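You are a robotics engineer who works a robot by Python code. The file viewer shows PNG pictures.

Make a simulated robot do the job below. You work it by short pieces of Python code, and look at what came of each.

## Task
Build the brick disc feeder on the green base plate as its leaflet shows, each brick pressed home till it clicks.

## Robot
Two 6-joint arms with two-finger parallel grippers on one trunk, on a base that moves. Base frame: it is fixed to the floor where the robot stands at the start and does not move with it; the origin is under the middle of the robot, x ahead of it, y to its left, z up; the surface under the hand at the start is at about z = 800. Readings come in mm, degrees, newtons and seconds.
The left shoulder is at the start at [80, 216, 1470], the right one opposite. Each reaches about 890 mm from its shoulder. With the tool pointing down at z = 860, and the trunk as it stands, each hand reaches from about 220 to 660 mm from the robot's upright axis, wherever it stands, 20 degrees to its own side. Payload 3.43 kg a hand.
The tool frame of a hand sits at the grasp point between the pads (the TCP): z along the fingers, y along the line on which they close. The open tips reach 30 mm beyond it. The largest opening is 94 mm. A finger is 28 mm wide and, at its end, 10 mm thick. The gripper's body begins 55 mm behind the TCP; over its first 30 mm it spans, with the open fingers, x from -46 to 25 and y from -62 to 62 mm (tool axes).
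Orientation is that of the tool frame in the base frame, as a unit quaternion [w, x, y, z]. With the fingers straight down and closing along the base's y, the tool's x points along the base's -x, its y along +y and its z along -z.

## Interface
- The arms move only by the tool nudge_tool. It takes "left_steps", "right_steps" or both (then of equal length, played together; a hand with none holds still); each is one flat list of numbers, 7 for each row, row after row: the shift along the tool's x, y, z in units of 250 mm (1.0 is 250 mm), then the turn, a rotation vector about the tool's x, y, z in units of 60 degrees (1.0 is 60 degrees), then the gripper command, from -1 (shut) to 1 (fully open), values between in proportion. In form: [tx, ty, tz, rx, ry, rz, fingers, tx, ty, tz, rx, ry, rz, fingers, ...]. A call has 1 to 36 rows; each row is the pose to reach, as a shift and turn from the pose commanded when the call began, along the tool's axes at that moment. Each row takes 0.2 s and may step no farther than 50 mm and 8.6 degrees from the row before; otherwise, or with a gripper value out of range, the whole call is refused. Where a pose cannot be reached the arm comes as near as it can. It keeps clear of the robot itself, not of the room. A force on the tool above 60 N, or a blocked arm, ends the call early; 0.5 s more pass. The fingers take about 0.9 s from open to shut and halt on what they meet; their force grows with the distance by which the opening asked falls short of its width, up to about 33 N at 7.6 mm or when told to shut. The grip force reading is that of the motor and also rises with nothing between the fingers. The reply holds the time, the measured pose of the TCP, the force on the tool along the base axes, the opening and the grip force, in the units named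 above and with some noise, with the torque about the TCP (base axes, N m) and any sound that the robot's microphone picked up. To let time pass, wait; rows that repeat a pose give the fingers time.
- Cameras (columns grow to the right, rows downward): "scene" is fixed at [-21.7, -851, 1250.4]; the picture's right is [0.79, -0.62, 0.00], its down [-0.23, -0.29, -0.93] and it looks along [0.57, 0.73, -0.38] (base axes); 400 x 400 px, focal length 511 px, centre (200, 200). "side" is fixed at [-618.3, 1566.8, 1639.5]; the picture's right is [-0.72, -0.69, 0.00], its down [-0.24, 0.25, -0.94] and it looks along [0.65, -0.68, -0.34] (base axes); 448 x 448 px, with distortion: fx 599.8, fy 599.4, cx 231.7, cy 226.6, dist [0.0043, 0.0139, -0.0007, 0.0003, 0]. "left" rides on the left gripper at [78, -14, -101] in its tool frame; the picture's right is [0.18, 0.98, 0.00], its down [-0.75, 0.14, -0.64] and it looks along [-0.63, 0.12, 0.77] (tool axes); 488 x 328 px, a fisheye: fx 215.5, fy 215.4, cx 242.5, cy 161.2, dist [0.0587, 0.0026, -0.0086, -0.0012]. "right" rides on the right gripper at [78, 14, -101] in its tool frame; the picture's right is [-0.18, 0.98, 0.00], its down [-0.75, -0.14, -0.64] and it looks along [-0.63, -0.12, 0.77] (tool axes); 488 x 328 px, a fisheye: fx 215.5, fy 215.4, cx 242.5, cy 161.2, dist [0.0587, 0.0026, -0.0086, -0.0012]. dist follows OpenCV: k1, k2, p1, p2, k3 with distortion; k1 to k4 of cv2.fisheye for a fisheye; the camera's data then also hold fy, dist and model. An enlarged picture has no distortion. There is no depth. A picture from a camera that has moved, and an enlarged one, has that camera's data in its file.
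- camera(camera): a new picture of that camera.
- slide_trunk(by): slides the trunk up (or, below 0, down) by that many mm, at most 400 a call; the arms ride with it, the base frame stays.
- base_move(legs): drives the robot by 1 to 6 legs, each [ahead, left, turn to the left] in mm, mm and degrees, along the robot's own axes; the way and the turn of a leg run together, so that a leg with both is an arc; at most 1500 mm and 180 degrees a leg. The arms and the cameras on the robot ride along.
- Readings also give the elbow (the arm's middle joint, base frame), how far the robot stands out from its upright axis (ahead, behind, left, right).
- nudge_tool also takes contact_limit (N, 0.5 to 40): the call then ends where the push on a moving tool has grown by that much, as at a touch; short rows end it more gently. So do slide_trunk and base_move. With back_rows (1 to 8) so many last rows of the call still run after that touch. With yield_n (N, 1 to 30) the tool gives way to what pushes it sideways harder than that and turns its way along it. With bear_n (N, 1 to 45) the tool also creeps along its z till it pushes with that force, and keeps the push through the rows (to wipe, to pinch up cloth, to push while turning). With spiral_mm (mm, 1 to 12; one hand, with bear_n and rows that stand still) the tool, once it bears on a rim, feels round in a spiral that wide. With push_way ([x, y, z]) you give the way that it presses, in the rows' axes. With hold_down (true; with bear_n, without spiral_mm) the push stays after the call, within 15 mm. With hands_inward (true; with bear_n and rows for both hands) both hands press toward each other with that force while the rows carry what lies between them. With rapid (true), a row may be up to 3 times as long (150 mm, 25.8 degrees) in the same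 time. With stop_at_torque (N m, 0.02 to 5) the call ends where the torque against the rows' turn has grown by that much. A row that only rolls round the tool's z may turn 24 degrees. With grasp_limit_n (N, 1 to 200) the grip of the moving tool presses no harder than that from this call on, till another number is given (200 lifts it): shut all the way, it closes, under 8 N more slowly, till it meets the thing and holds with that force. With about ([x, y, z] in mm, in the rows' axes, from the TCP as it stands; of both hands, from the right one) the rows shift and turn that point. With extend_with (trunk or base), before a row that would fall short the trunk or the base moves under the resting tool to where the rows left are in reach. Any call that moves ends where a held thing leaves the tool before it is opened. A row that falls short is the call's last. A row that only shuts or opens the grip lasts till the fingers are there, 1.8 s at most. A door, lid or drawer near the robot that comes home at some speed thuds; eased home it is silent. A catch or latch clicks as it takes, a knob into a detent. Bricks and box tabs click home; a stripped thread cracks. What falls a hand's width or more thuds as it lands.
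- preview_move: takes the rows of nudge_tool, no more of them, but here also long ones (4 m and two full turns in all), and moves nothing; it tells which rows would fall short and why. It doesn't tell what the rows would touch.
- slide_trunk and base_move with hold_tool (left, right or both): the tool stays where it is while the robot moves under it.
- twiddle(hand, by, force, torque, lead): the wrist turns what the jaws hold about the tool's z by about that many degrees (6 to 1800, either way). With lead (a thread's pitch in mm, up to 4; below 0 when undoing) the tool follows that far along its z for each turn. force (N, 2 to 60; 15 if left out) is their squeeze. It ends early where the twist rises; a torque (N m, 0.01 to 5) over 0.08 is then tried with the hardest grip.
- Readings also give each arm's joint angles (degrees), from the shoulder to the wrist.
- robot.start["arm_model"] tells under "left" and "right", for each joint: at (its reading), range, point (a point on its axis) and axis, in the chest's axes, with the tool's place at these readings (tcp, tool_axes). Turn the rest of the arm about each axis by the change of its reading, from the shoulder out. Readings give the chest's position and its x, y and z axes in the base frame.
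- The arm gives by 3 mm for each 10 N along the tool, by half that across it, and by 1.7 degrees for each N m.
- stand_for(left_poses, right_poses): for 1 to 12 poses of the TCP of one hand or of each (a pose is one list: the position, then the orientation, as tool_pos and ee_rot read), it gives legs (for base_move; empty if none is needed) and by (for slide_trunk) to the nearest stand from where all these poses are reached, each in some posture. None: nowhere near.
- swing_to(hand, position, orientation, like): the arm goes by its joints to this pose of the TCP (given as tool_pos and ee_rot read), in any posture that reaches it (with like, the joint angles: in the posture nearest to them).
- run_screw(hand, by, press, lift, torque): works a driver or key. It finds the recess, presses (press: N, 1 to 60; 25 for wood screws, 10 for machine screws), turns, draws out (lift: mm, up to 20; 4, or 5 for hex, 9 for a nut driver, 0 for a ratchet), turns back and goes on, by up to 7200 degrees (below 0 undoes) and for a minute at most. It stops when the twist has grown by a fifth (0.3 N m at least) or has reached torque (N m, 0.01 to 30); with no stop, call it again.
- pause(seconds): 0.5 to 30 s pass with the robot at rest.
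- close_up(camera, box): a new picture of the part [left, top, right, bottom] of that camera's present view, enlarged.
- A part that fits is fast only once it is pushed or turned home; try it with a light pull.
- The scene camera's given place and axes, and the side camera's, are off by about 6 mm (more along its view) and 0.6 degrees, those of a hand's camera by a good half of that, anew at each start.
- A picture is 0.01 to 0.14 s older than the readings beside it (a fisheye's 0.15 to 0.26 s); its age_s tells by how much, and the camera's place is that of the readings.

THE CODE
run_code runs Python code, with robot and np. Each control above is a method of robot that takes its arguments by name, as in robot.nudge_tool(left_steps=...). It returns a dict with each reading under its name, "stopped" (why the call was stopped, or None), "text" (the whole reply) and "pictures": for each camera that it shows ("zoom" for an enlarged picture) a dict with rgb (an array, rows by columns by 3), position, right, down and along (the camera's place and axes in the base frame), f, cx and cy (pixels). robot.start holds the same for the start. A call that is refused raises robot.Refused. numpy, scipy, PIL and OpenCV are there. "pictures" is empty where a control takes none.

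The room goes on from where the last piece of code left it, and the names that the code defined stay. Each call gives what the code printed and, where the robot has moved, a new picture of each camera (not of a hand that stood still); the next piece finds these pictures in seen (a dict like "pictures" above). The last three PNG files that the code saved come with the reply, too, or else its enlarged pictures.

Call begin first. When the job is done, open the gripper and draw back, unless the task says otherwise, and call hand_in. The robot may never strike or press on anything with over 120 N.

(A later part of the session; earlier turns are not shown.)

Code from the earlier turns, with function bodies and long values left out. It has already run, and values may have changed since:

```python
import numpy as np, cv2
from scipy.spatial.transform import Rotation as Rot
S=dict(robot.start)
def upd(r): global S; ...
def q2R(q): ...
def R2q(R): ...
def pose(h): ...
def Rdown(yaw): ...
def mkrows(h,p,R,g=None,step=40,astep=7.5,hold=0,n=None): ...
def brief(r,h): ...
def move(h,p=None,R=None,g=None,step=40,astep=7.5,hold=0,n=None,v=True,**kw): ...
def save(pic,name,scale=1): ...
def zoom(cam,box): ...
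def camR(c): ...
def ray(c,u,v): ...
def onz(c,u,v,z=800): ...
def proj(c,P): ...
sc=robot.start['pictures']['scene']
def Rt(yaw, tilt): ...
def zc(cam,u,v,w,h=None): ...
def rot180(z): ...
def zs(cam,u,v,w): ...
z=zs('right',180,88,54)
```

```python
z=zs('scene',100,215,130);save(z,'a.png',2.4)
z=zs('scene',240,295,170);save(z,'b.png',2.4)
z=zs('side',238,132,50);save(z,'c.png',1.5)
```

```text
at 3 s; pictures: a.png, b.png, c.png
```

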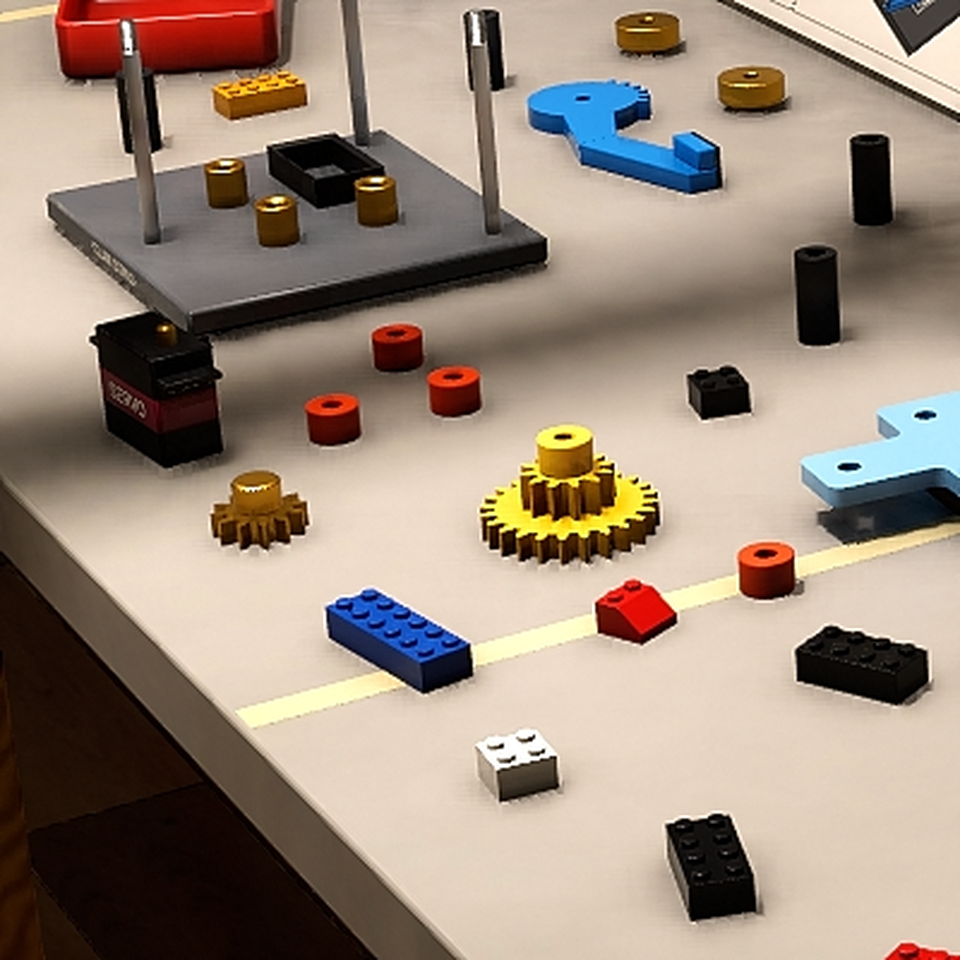

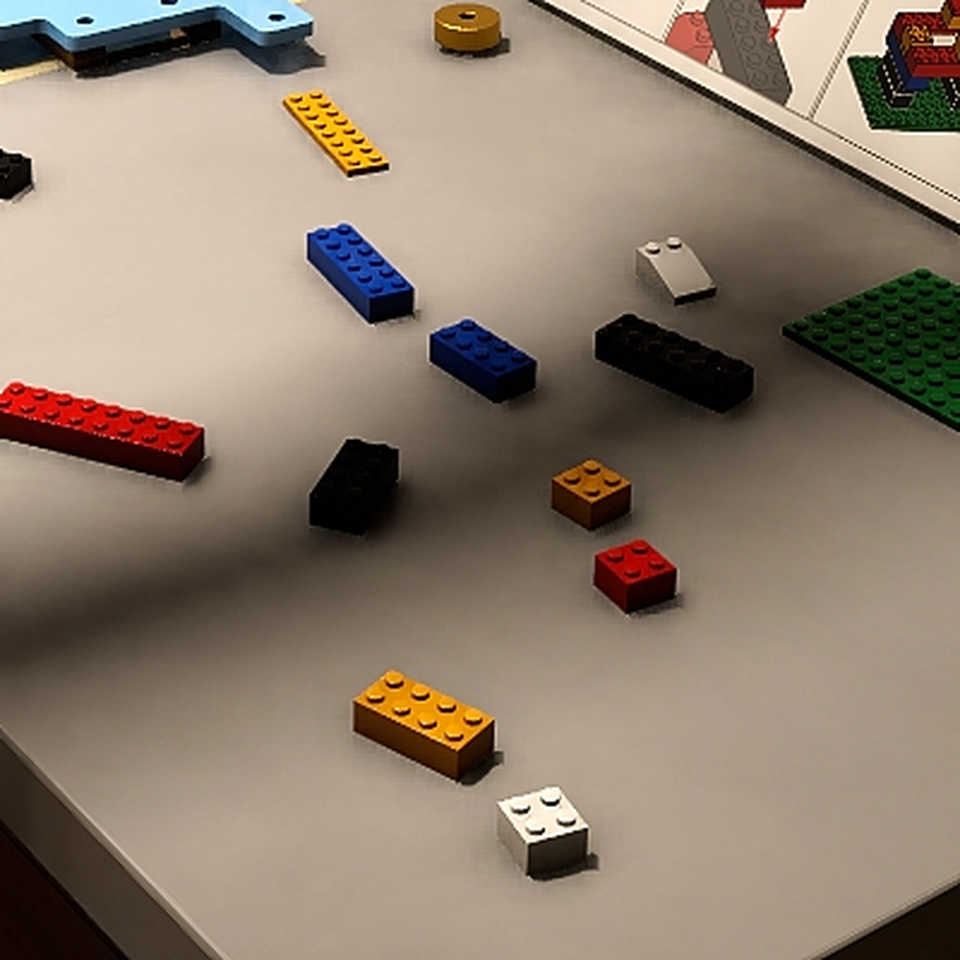

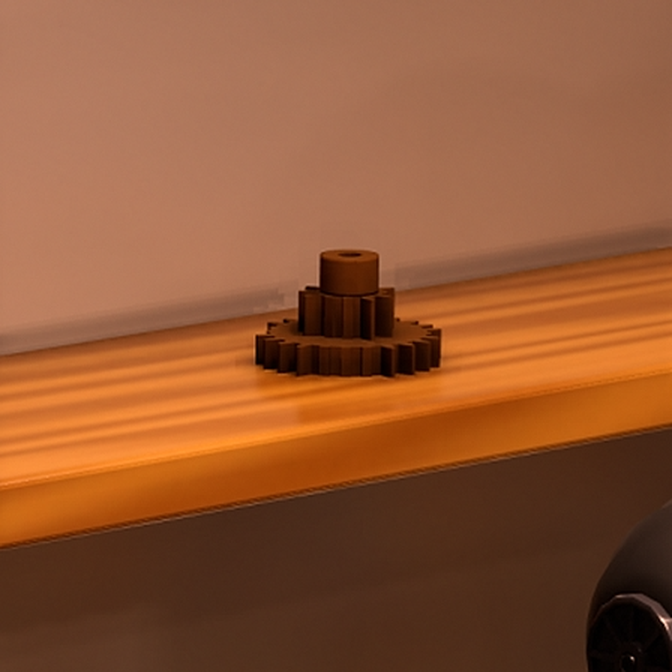

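```python
z=zs('scene',178,208,76);save(z,'a.png',2.4)
z=zs('side',310,270,110);save(z,'b.png',2.2)
z=zs('side',150,330,150);save(z,'c.png',2.2)
```

```text
at 3 s; pictures: a.png, b.png, c.png
```

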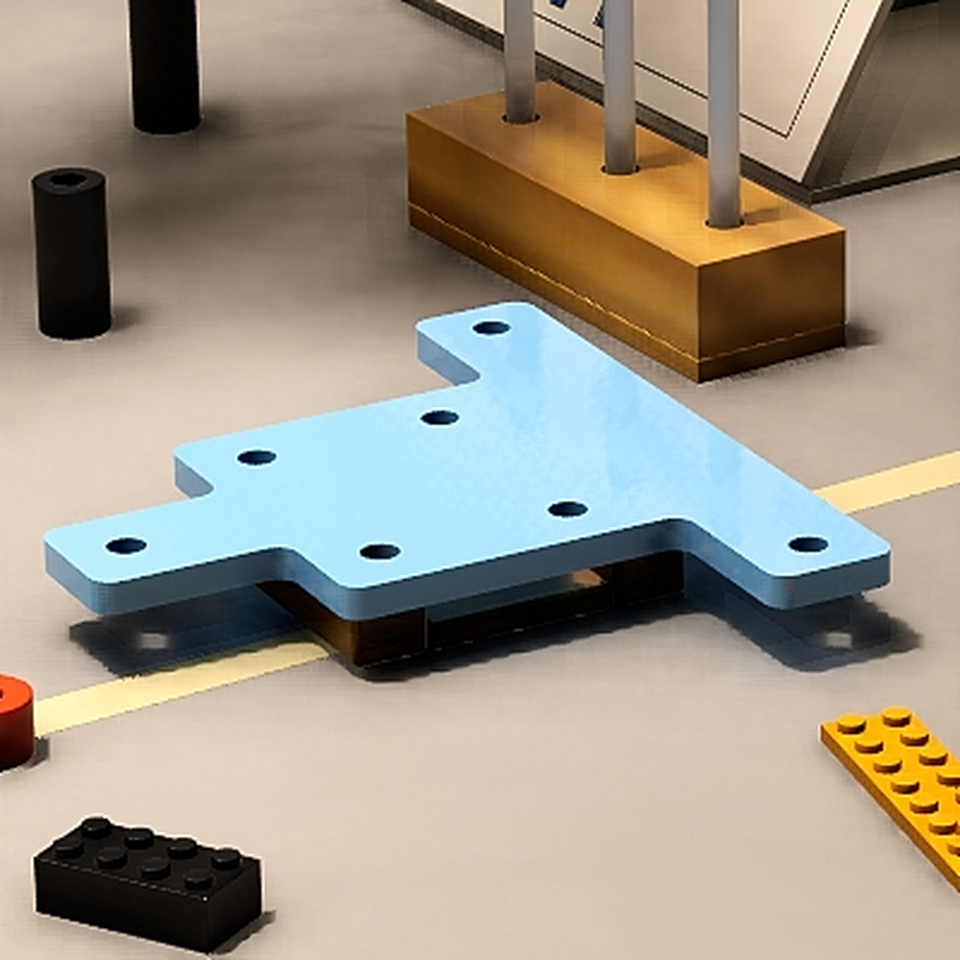

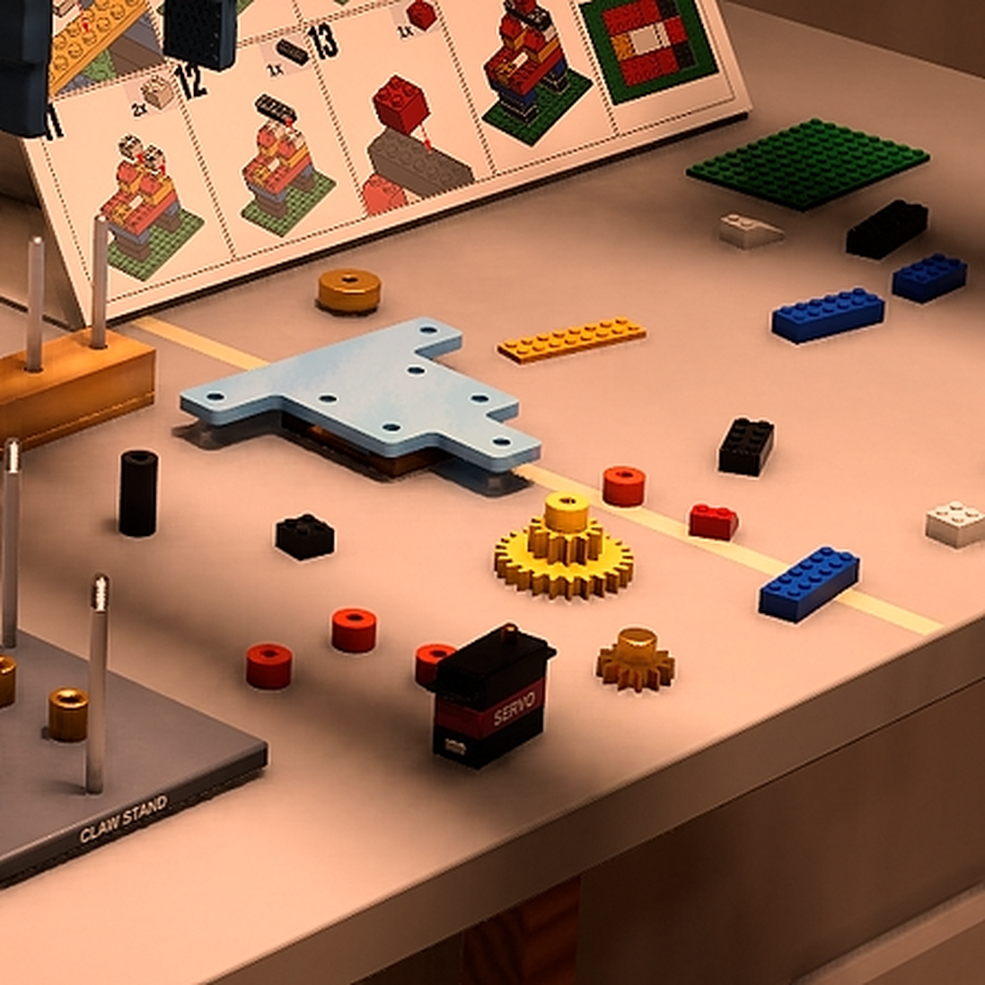

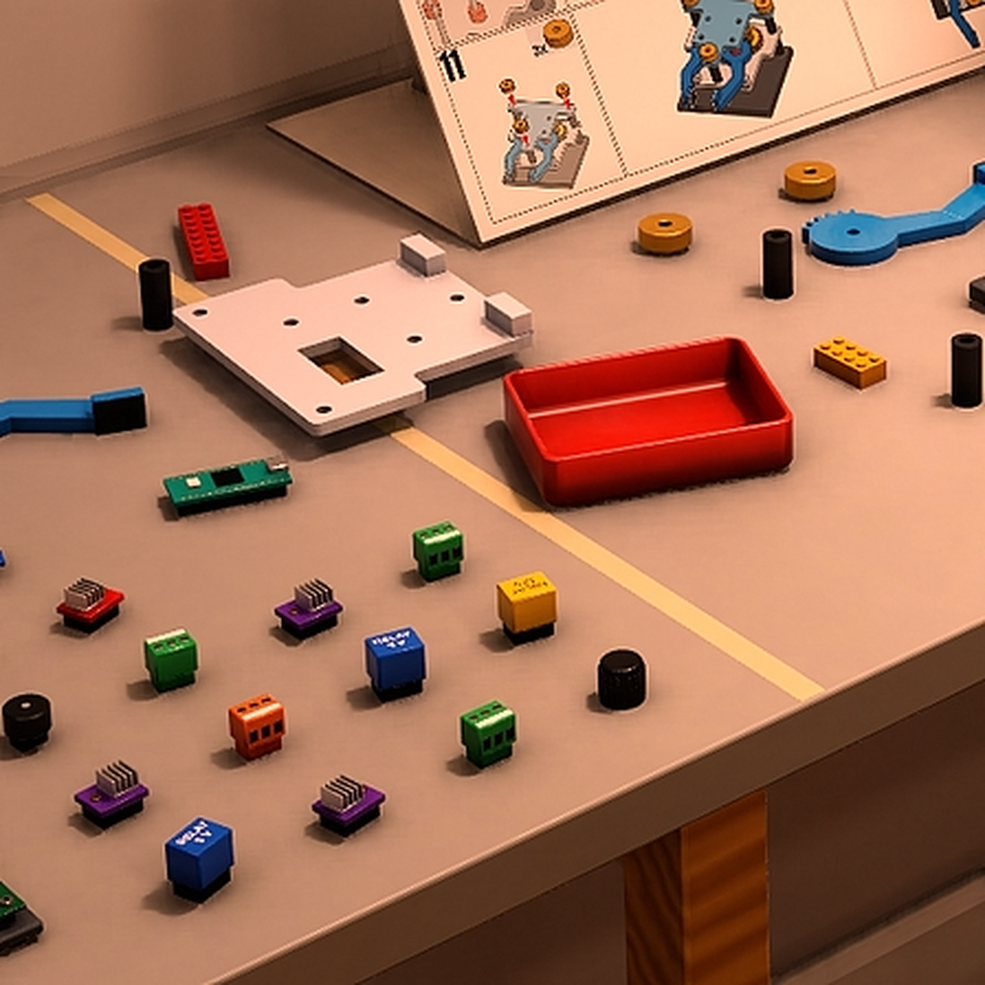

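```python
z=zs('side',60,340,120);save(z,'a.png',2.2)
z=zs('side',230,295,110);save(z,'b.png',2.2)
z=zs('side',375,245,100);save(z,'c.png',2.2)
```

```text
at 3 s; pictures: a.png, b.png, c.png
```

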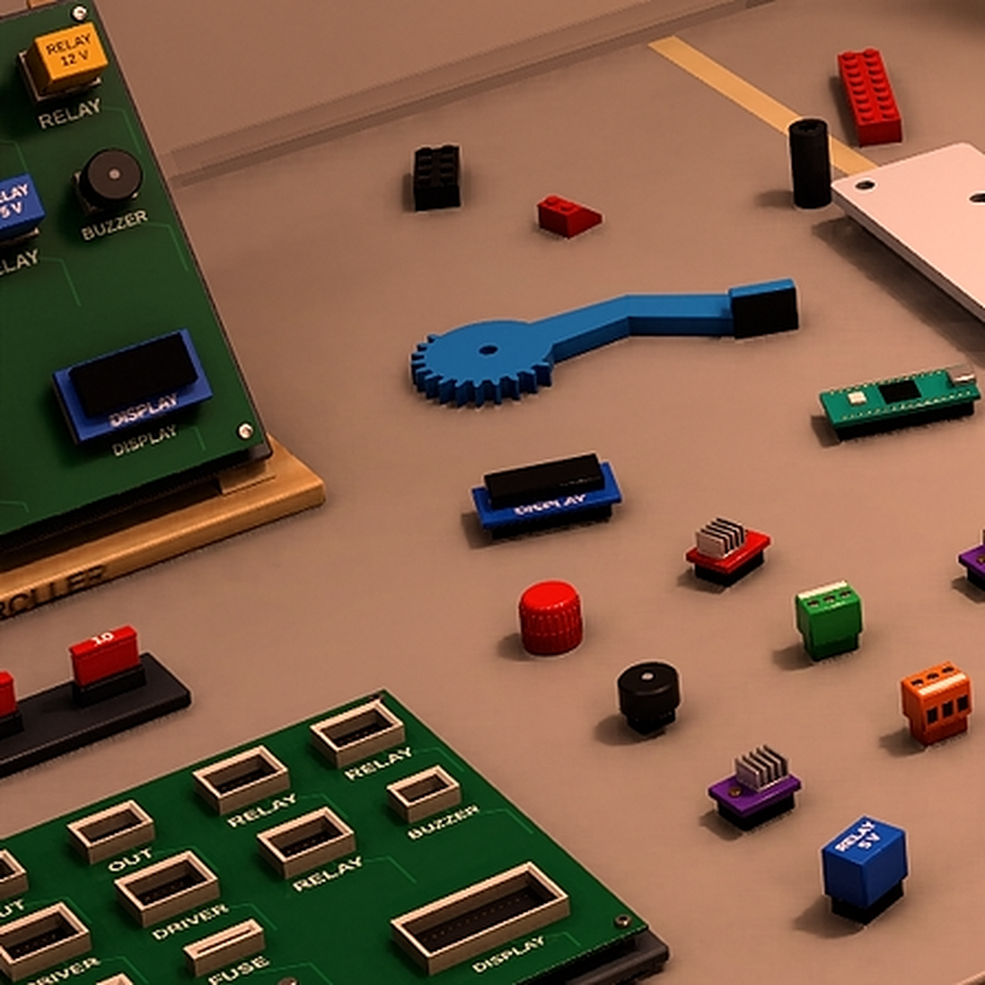

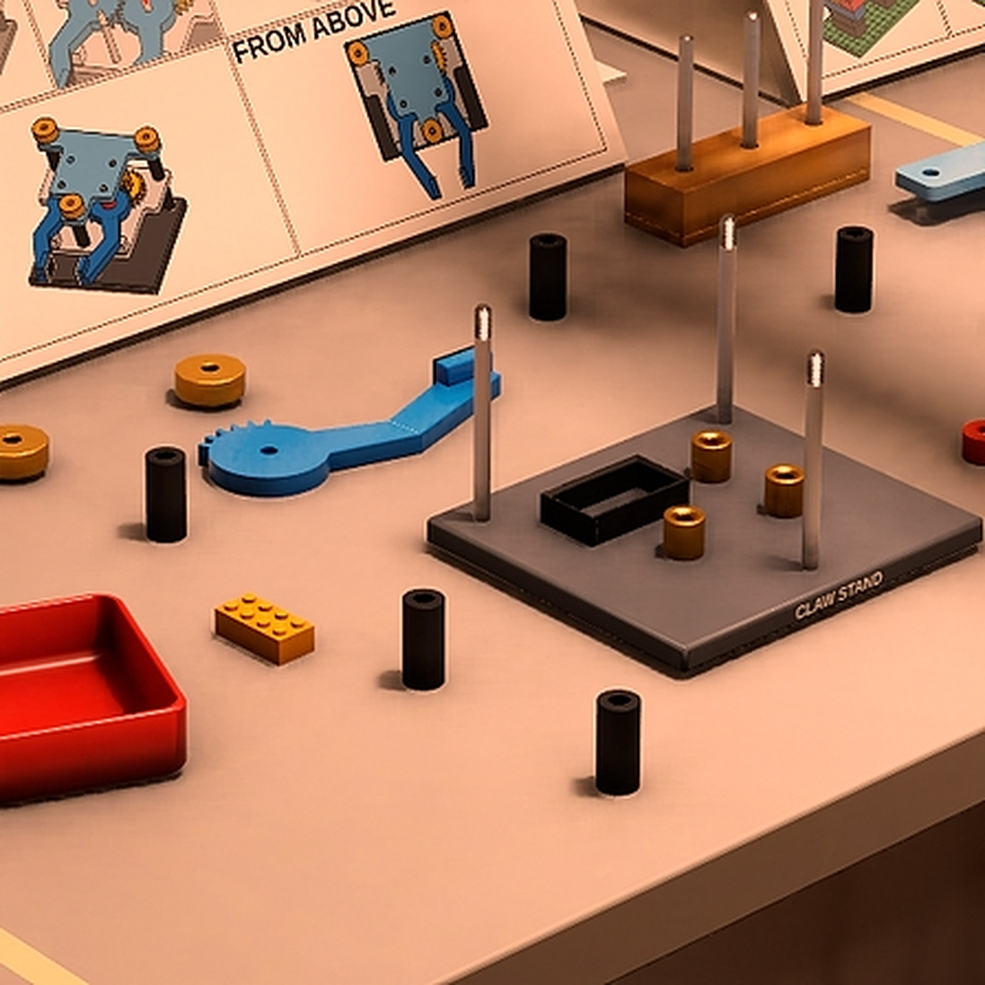

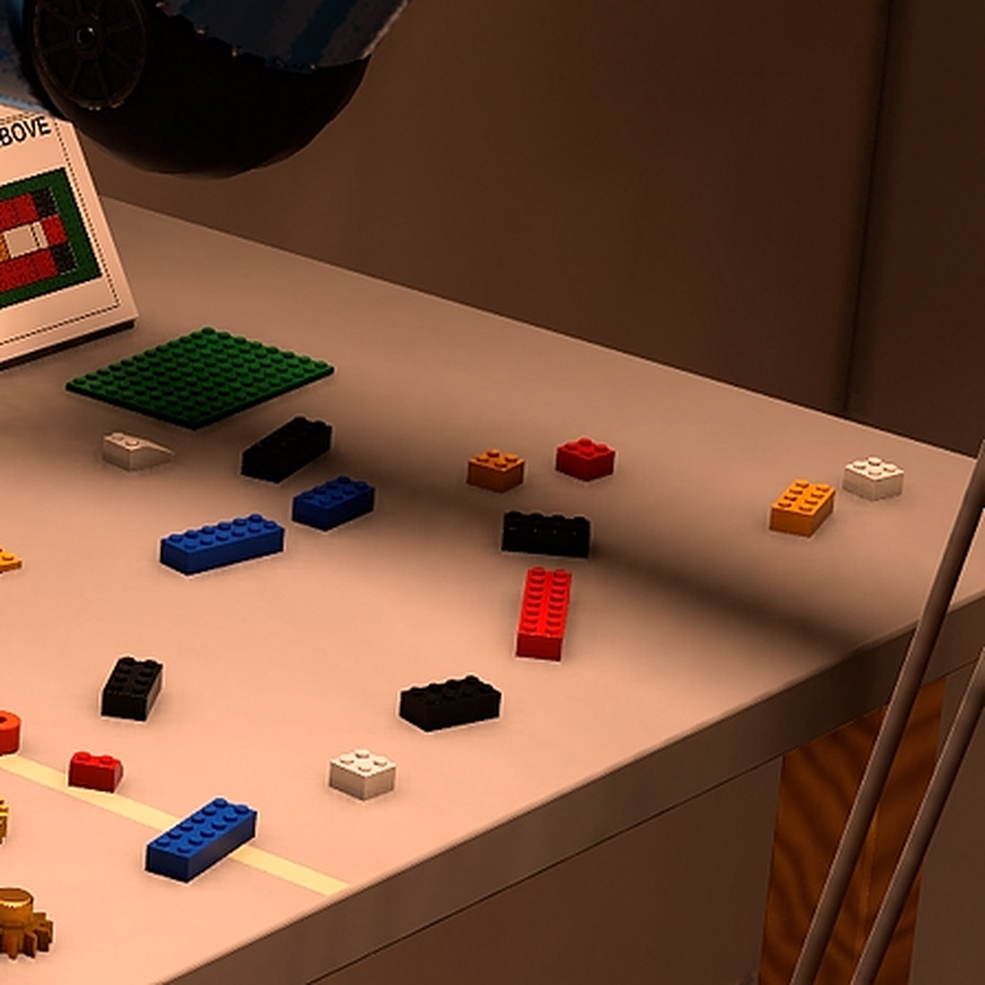

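```python
z=zs('side',245,250,50);save(z,'a.png',2)
z=zs('scene',215,165,66);save(z,'b.png',2)
z=zs('scene',60,130,130);save(z,'c.png',2.4)
sd=robot.camera(camera='side')['pictures']['side']
for n,(u,v) in dict(bl=(53,302),rs=(69,306),r8=(106,292),o4=(204,310),t=(243,249)).items(): print(n,onz(sd,u,v,805).round())
```

```text
bl [895. 769. 805.]
rs [837. 750. 805.]
r8 [836. 619. 805.]
o4 [529. 489. 805.]
t [769.  61. 805.]
at 3 s; pictures: a.png, b.png, c.png
```

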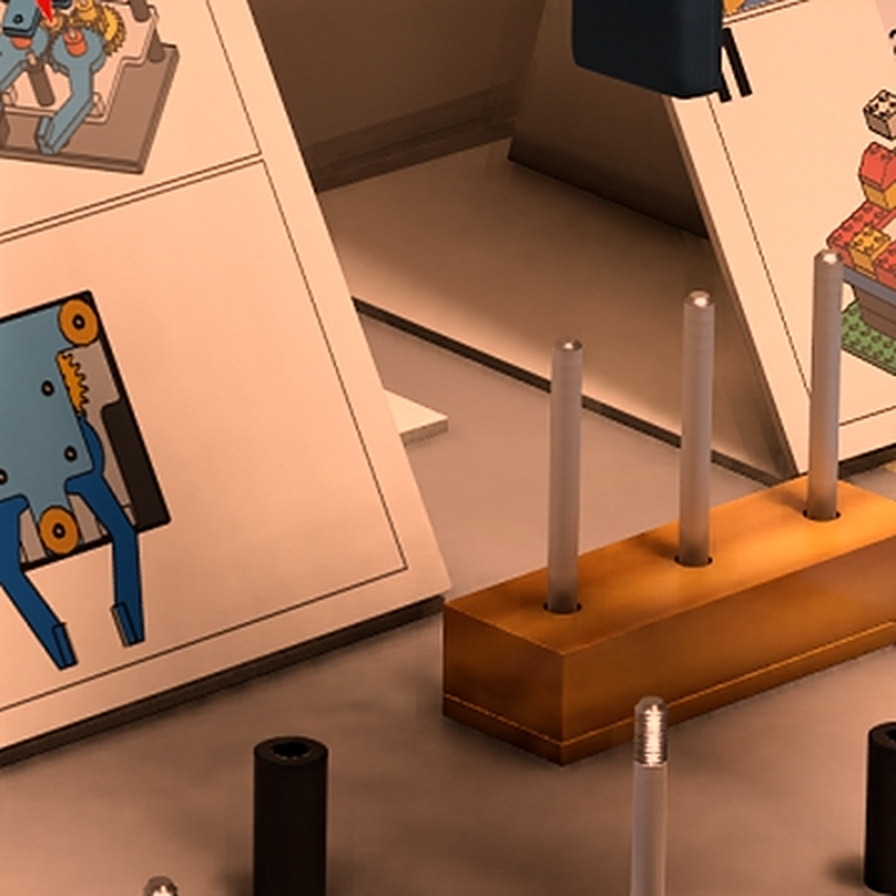

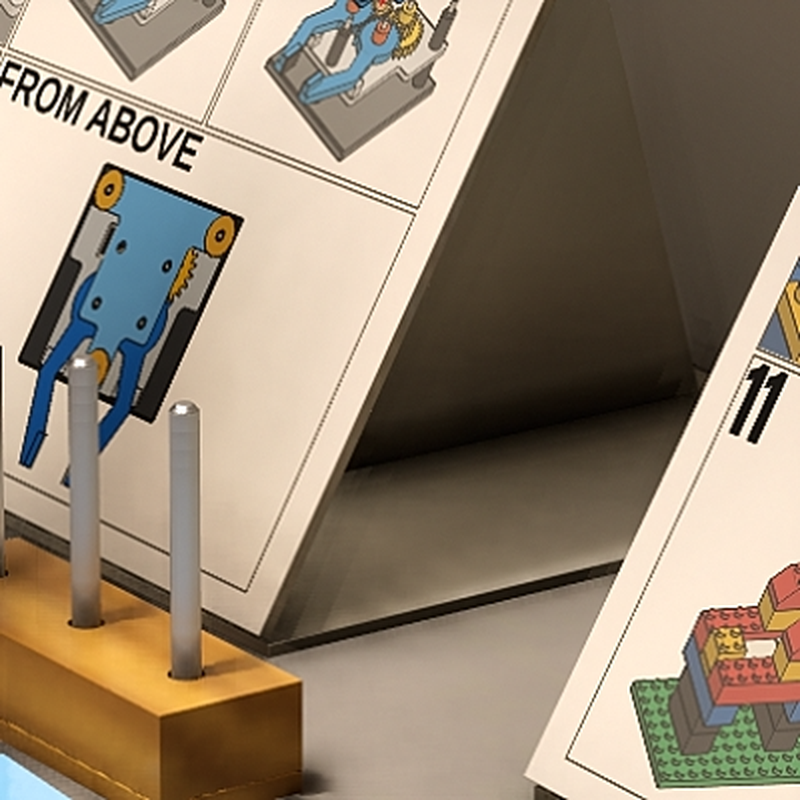

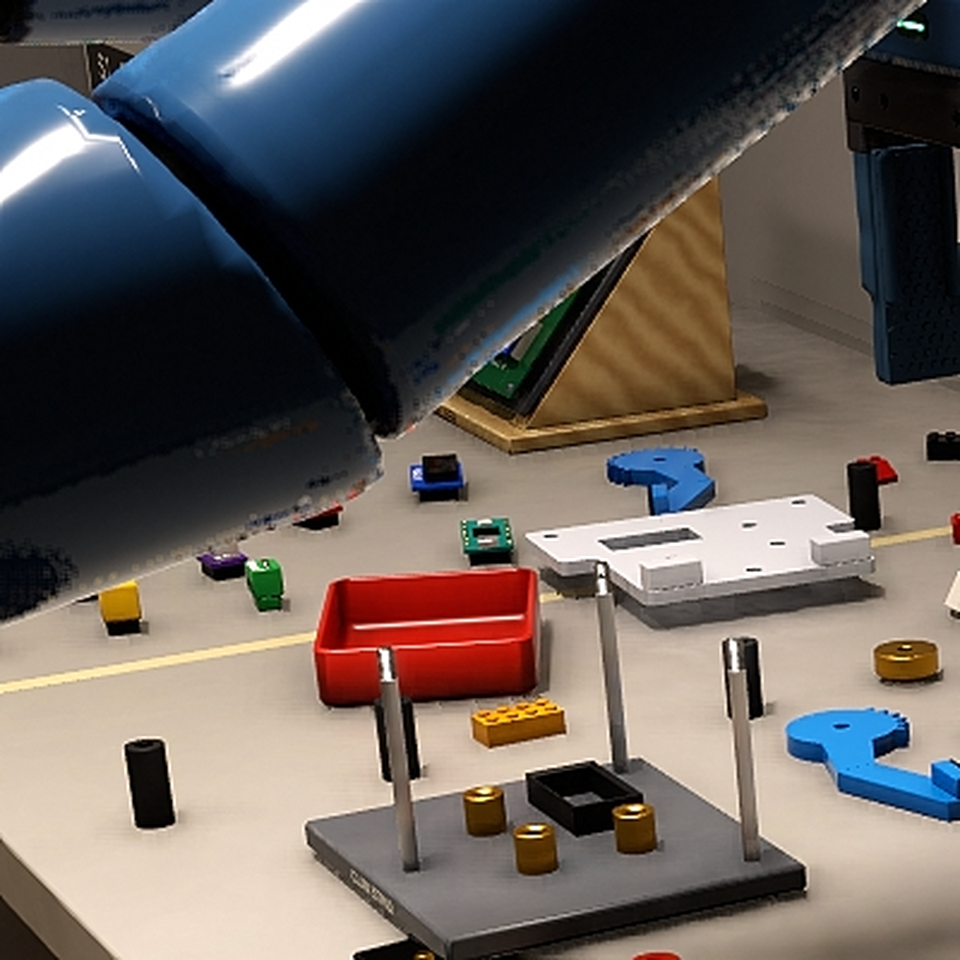

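```python
r=move('left',[600,90,1060],Rt(-5,25))
```

```text
left t 4.5 pos [600.7, 89.3, 1059.5] F [0.4, 0.3, 0.7] T [-0.03, -0.03, 0.02] gap 94.1 gf 0.1 stop None
at 4 s; pictures: scene, left, side
```

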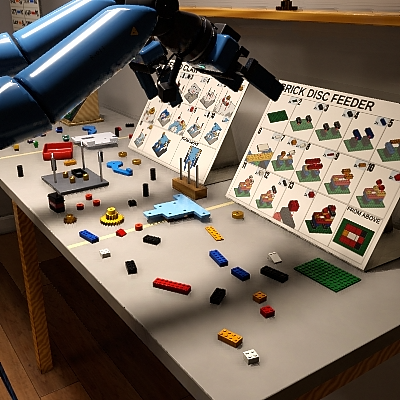

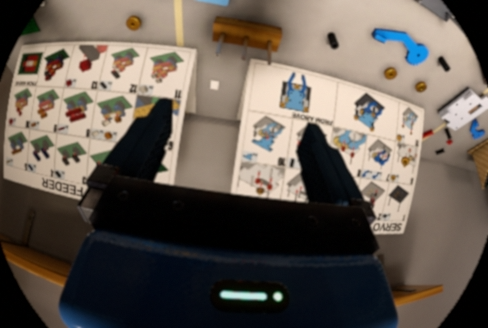

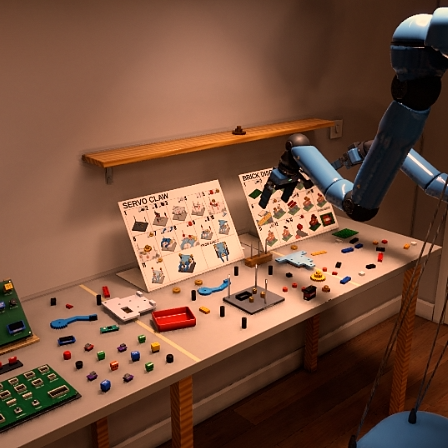

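```python
lc=seen['left']
z=zs('left',215,85,110);save(z,'a.png',2)
for n,(u,v) in dict(tile=(214,85),bl=(196,49),sr=(251,60),w1=(212,36),w2=(278,48)).items(): print(n,onz(lc,u,v,802).round())
print({a:b for a,b in z.items() if a!='rgb'})
zt=z
```

```text
tile [811.  28. 802.]
bl [723.  -3. 802.]
sr [736.  96. 802.]
w1 [693.  26. 802.]
w2 [702. 138. 802.]
{'position': array([ 485.8,   84.4, 1120.2]), 'right': array([-0.0842,  0.9933, -0.079 ]), 'down': array([0.4181, 0.1072, 0.9021]), 'along': array([ 0.9045,  0.0429, -0.4243]), 'f': 795.9, 'cx': 365.0, 'cy': 566.8, 'age_s': 0.187}
at 4 s; pictures: a.png
```

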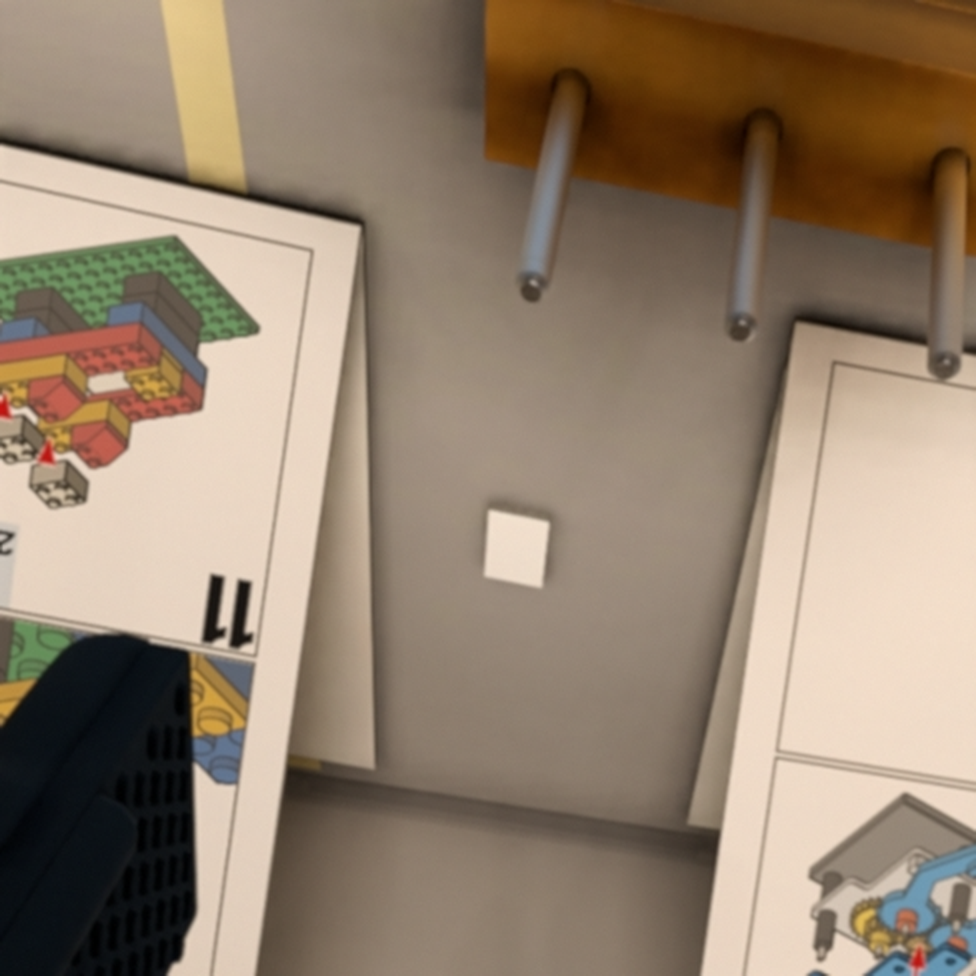

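```python
import time
def P(p,R): return [float(x) for x in list(p)+R2q(R)]
r=robot.stand_for(right_poses=[P([620,-380,830],Rdown(0)),P([620,-380,950],Rdown(0)),P([620,-380,830],Rdown(90)),P([380,-460,830],Rdown(0)),P([380,-460,900],Rdown(0))]);print(r['text'])
r=robot.stand_for(left_poses=[P([895,769,830],Rdown(0)),P([895,769,900],Rdown(0)),P([836,619,830],Rdown(0))]);print(r['text'])
z=zs('side',380,330,230);save(z,'a.png',2)
z=zs('side',300,180,100);save(z,'b.png',2)
z=zs('scene',215,70,140);save(z,'c.png',2)
```

```text
legs: [[75.0, 0.0, 0.0]]
by: -100.0
legs: None
by: None
at 4 s; pictures: scene, side, a.png, b.png, c.png
```

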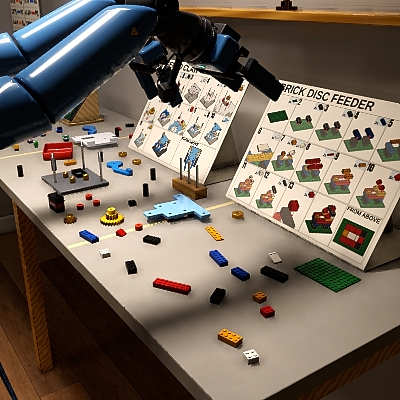

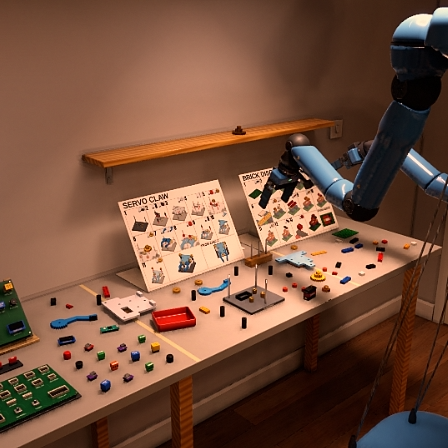

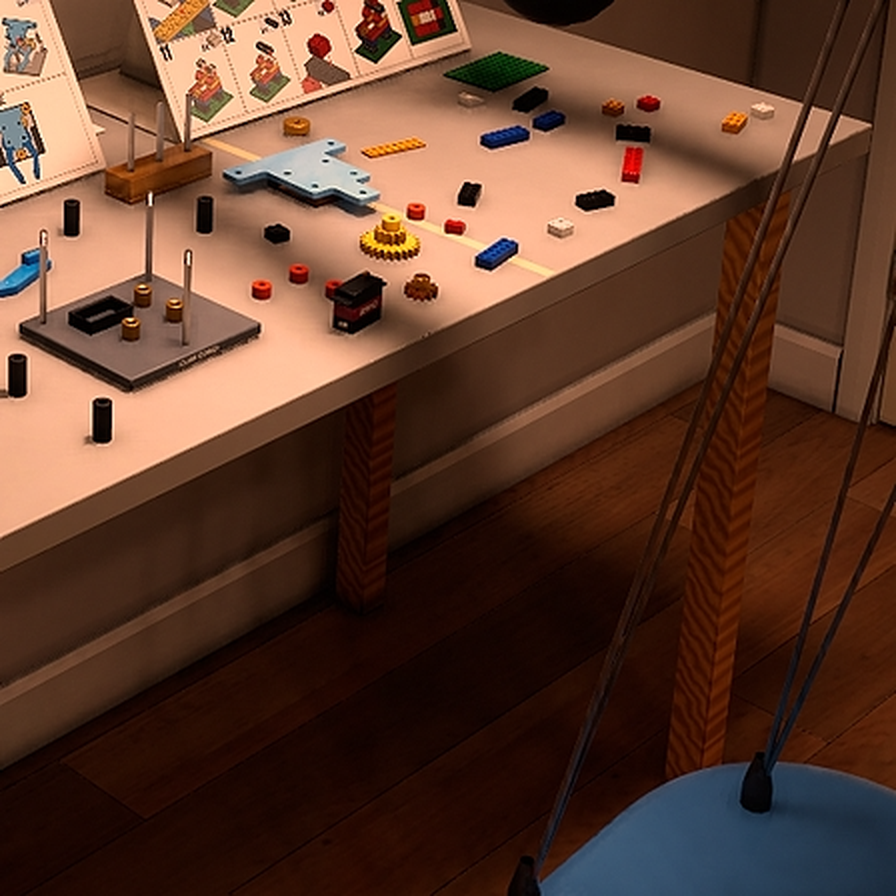

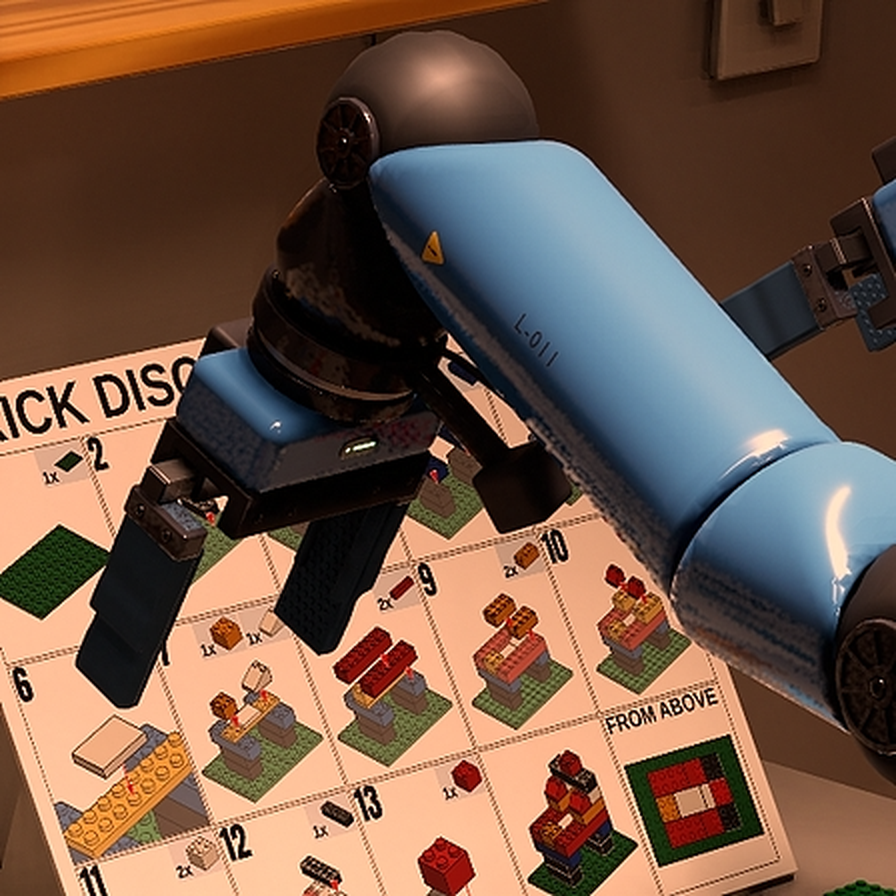

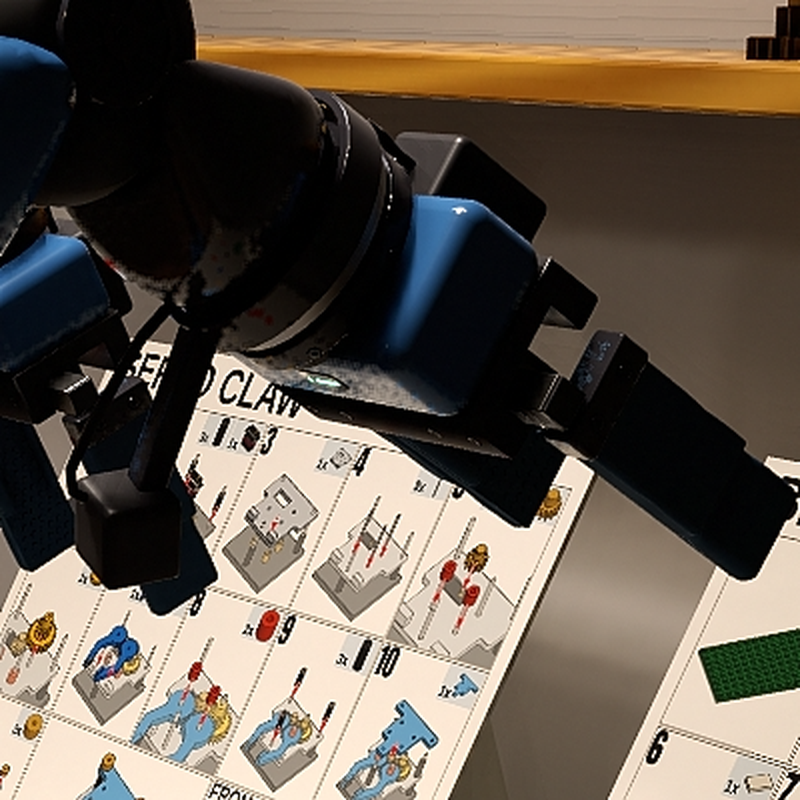

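```python
AM=robot.start['arm_model']
def fk(h,q):
    m=AM[h];T=np.eye(4);pts=[]
    for i in range(7):
        a=np.array(m['axis'][i]);p=np.array(m['point'][i])
        pts.append(T[:3,:3]@p+T[:3,3])
        if np.linalg.norm(a)<.5: continue
        R=Rot.from_rotvec(a/np.linalg.norm(a)*np.radians(q[i]-m['at'][i])).as_matrix()
        Ti=np.eye(4);Ti[:3,:3]=R;Ti[:3,3]=p-R@p;T=T@Ti
    return T[:3,:3]@np.array(m['tcp'])+T[:3,3],T[:3,:3]@np.array(m['tool_axes']).T,pts
print(fk('right',S['right_joint angles'])[0]+S['chest position'],S['right_tool_pos'])
out=[]
for q1 in np.arange(-66,124,1.):
  for q3 in np.arange(8,147,1.):
    q5=-(q1+q3)
    if abs(q5)>113: continue
    if int(q1)%2 or int(q3)%2: continue
    p,R,_=fk('right',[0,q1,0,q3,0,q5,0]); out.append((p[0]-80,p[2]))
out=np.array(out)
for rr in range(150,700,50):
    m=abs(out[:,0]-rr)<8
    if m.any(): print(rr,(out[m,1].min()+1469).round(),(out[m,1].max()+1469).round())
for n,(u,v,z) in dict(leg=(442,414,0),edge1=(488,248,800),edge2=(265,354,800),leg2=(182,380,770),base=(460,412,300)).items(): print(n,onz(sd,u,v,z).round())
def tri(obs):
    A=np.zeros((3,3));b=np.zeros(3)
    for c,u,v in obs:
        d=ray(c,u,v);M=np.eye(3)-np.outer(d,d);A+=M;b+=M@np.array(c['position'])
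    return np.linalg.solve(A,b)
print('gear on shelf',tri([(sd,238,135),(sc,288,10)]))
```

```text
[ 560.60462962 -233.15255769 1120.94345226] [560.3, -232.7, 1120.3]
150 597.0 1022.0
200 609.0 1003.0
250 628.0 990.0
300 647.0 985.0
350 675.0 988.0
400 708.0 998.0
450 744.0 1016.0
500 793.0 1039.0
550 848.0 1077.0
600 927.0 1134.0
650 1035.0 1472.0
leg [ 214. -606.    0.]
edge1 [ 126. -586.  800.]
edge2 [248. 539. 800.]
leg2 [350. 736. 770.]
base [  21. -263.  300.]
gear on shelf [ 876.08681716  -23.91162645 1208.70558528]
at 4 s; pictures: none, as the robot has not moved
```

```python
for n,(u,v,z) in dict(leg=(395,414,0),legtop=(412,270,760),edge1=(441,248,800),edge2=(218,354,800),leg2=(182,380,770),backleg=(311,371,0)).items(): print(n,onz(sd,u,v,z).round())
for n,(u,v,z) in dict(leg=(46,370,0),legtop=(25,205,760),edge1=(0,178,800),edge2=(205,399,800),e3=(399,325,800)).items(): print(n,onz(sc,u,v,z).round())
```

```text
leg [ 360. -466.    0.]
legtop [ 273. -292.  760.]
edge1 [ 252. -465.  800.]
edge2 [336. 623. 800.]
leg2 [350. 736. 770.]
backleg [ 816. -478.    0.]
leg [453. 642.   0.]
legtop [364. 344. 760.]
edge1 [349. 469. 800.]
edge2 [ 278. -480.  800.]
e3 [ 594. -541.  800.]
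at 4 s; pictures: none, as the robot has not moved
```

```python
r=upd(robot.base_move(legs=[[50,-60,0]]));print(r['text'])
r=move('right',[640,-380,960],Rdown(0));print(r['text'])
```

```text
time_s: 6.2
left_tool_pos: [653.3, 28.9, 1058.6]
left_ee_rot: [0.217, 0.04, 0.975, -0.008]
left_force: [0.9, 0.8, 0.5]
left_wrist_torque: [0.04, 0.0, 0.03]
left_finger_gap: 94.1
left_grasp_force: 0.1
left_joint angles: [-15.2, 18.4, 0.0, 98.0, -4.4, -91.7, 9.3]
left_elbow: [275.6, 113.6, 1139.1]
right_tool_pos: [611.4, -292.9, 1119.0]
right_ee_rot: [0.467, 0.038, 0.883, -0.023]
right_force: [-0.7, -0.2, -0.6]
right_wrist_torque: [0.01, -0.04, 0.03]
right_finger_gap: 93.9
right_grasp_force: 0.0
right_joint angles: [0.1, -3.0, 0.0, 123.5, -4.8, -64.6, 4.6]
right_elbow: [150.9, -275.2, 1106.3]
trunk travel left (down, up): [-801.0, 39.0]
robot x, y, heading: [50.3, -60.7, -0.2]
stands out: [633.0, 380.0, 355.0, 355.0]
chest position: [52.7, -62.4, 1470.2]
chest axes: [[1.0, -0.0001, -0.0018], [0.0001, 1.0, 0.0018], [0.0018, -0.0018, 1.0]]
right t 8.3 pos [639.3, -378.8, 962.4] F [-0.2, -0.4, 0.0] T [0.04, -0.04, -0.02] gap 93.9 gf 0.1 stop None
time_s: 8.3
left_tool_pos: [651.3, 30.9, 1059.4]
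left_ee_rot: [0.217, 0.041, 0.975, -0.009]
left_force: [-0.8, -0.1, 0.1]
left_wrist_torque: [0.0, -0.01, 0.04]
left_finger_gap: 94.1
left_grasp_force: 0.0
left_joint angles: [-15.2, 18.4, 0.0, 98.0, -4.4, -91.7, 9.3]
left_elbow: [274.3, 115.7, 1137.6]
right_tool_pos: [639.3, -378.8, 962.4]
right_ee_rot: [0.0, 0.0, 1.0, 0.0]
right_force: [-0.2, -0.4, 0.0]
right_wrist_torque: [0.04, -0.04, -0.02]
right_finger_gap: 93.9
right_grasp_force: 0.1
right_joint angles: [11.5, 27.5, 0.0, 69.4, 0.0, -96.8, -11.6]
right_elbow: [326.1, -320.4, 1162.9]
right joints allow a turn about the tool's z of: [180.0, -160.0]
trunk travel left (down, up): [-801.0, 39.0]
robot x, y, heading: [49.9, -60.2, -0.2]
stands out: [636.0, 379.0, 354.0, 381.0]
chest position: [50.0, -59.0, 1469.2]
chest axes: [[1.0, 0.0002, -0.0001], [-0.0002, 1.0, -0.0001], [0.0001, 0.0001, 1.0]]
at 8 s; pictures: scene, right, left, side
```

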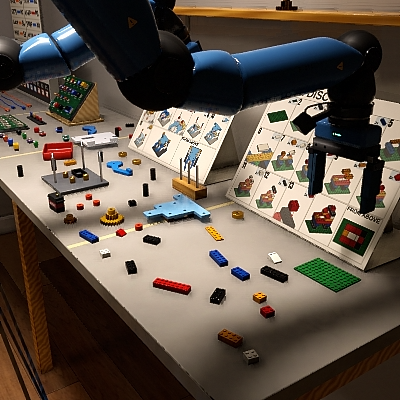

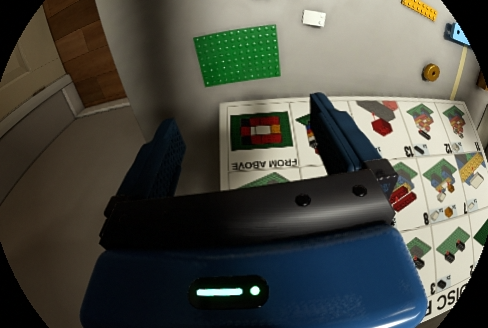

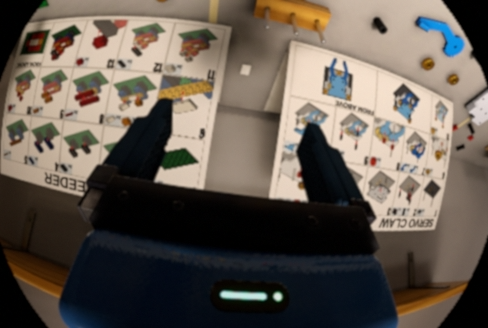

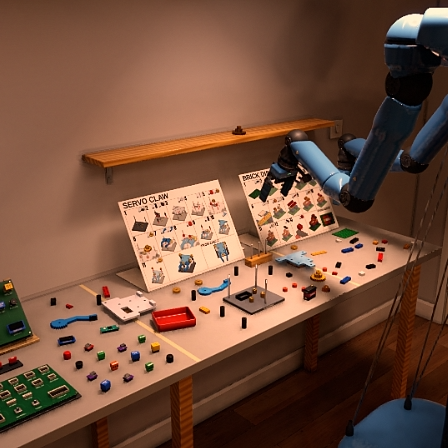

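```python
for i in range(4):
    r=upd(robot.pause(seconds=0.5));print(r['right_tool_pos'],r['right_ee_rot'],r['chest position'],r['right_force'])
r=robot.close_up(camera='right',box=[187,5,287,105]);print(r['text']);z=r['pictures']['zoom']
print({a:b for a,b in z.items() if a!='rgb'})
r=robot.camera(camera='right');print(r['text']);print({a:b for a,b in r['pictures']['right'].items() if a!='rgb'})
save(z,'a.png',2)
```

```text
[639.8, -378.8, 962.0] [0.0, 0.0, 1.0, 0.0] [50.5, -59.3, 1470.0] [-0.5, -0.8, 0.6]
[639.4, -378.7, 962.2] [0.0, 0.0, 1.0, 0.0] [50.0, -59.1, 1470.0] [0.3, -0.4, -0.4]
[639.3, -378.6, 962.3] [0.0, 0.0, 1.0, -0.001] [50.2, -59.7, 1469.3] [-0.6, -0.7, -0.6]
[639.3, -378.6, 962.3] [0.0, 0.0, 1.0, 0.0] [50.3, -59.7, 1469.3] [0.1, 0.3, -0.1]
3.75 times; it has an f, cx and cy of its own
{'position': array([ 561.9, -362.9, 1061.6]), 'right': array([ 0.1831,  0.9831, -0.0016]), 'down': array([ 0.7527, -0.1392,  0.6435]), 'along': array([ 0.6324, -0.119 , -0.7654]), 'f': 807.2, 'cx': 269.4, 'cy': 702.4, 'age_s': 0.204}
taken
{'position': array([ 561.9, -362.9, 1061.6]), 'right': array([ 0.1831,  0.9831, -0.0016]), 'down': array([ 0.7527, -0.1392,  0.6435]), 'along': array([ 0.6324, -0.119 , -0.7654]), 'f': 215.5, 'cx': 242.5, 'cy': 161.2, 'fy': 215.4, 'dist': array([ 0.0587,  0.0026, -0.0086, -0.0012]), 'model': 'fisheye', 'age_s': 0.204}
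at 10 s; pictures: scene, side, a.png
```

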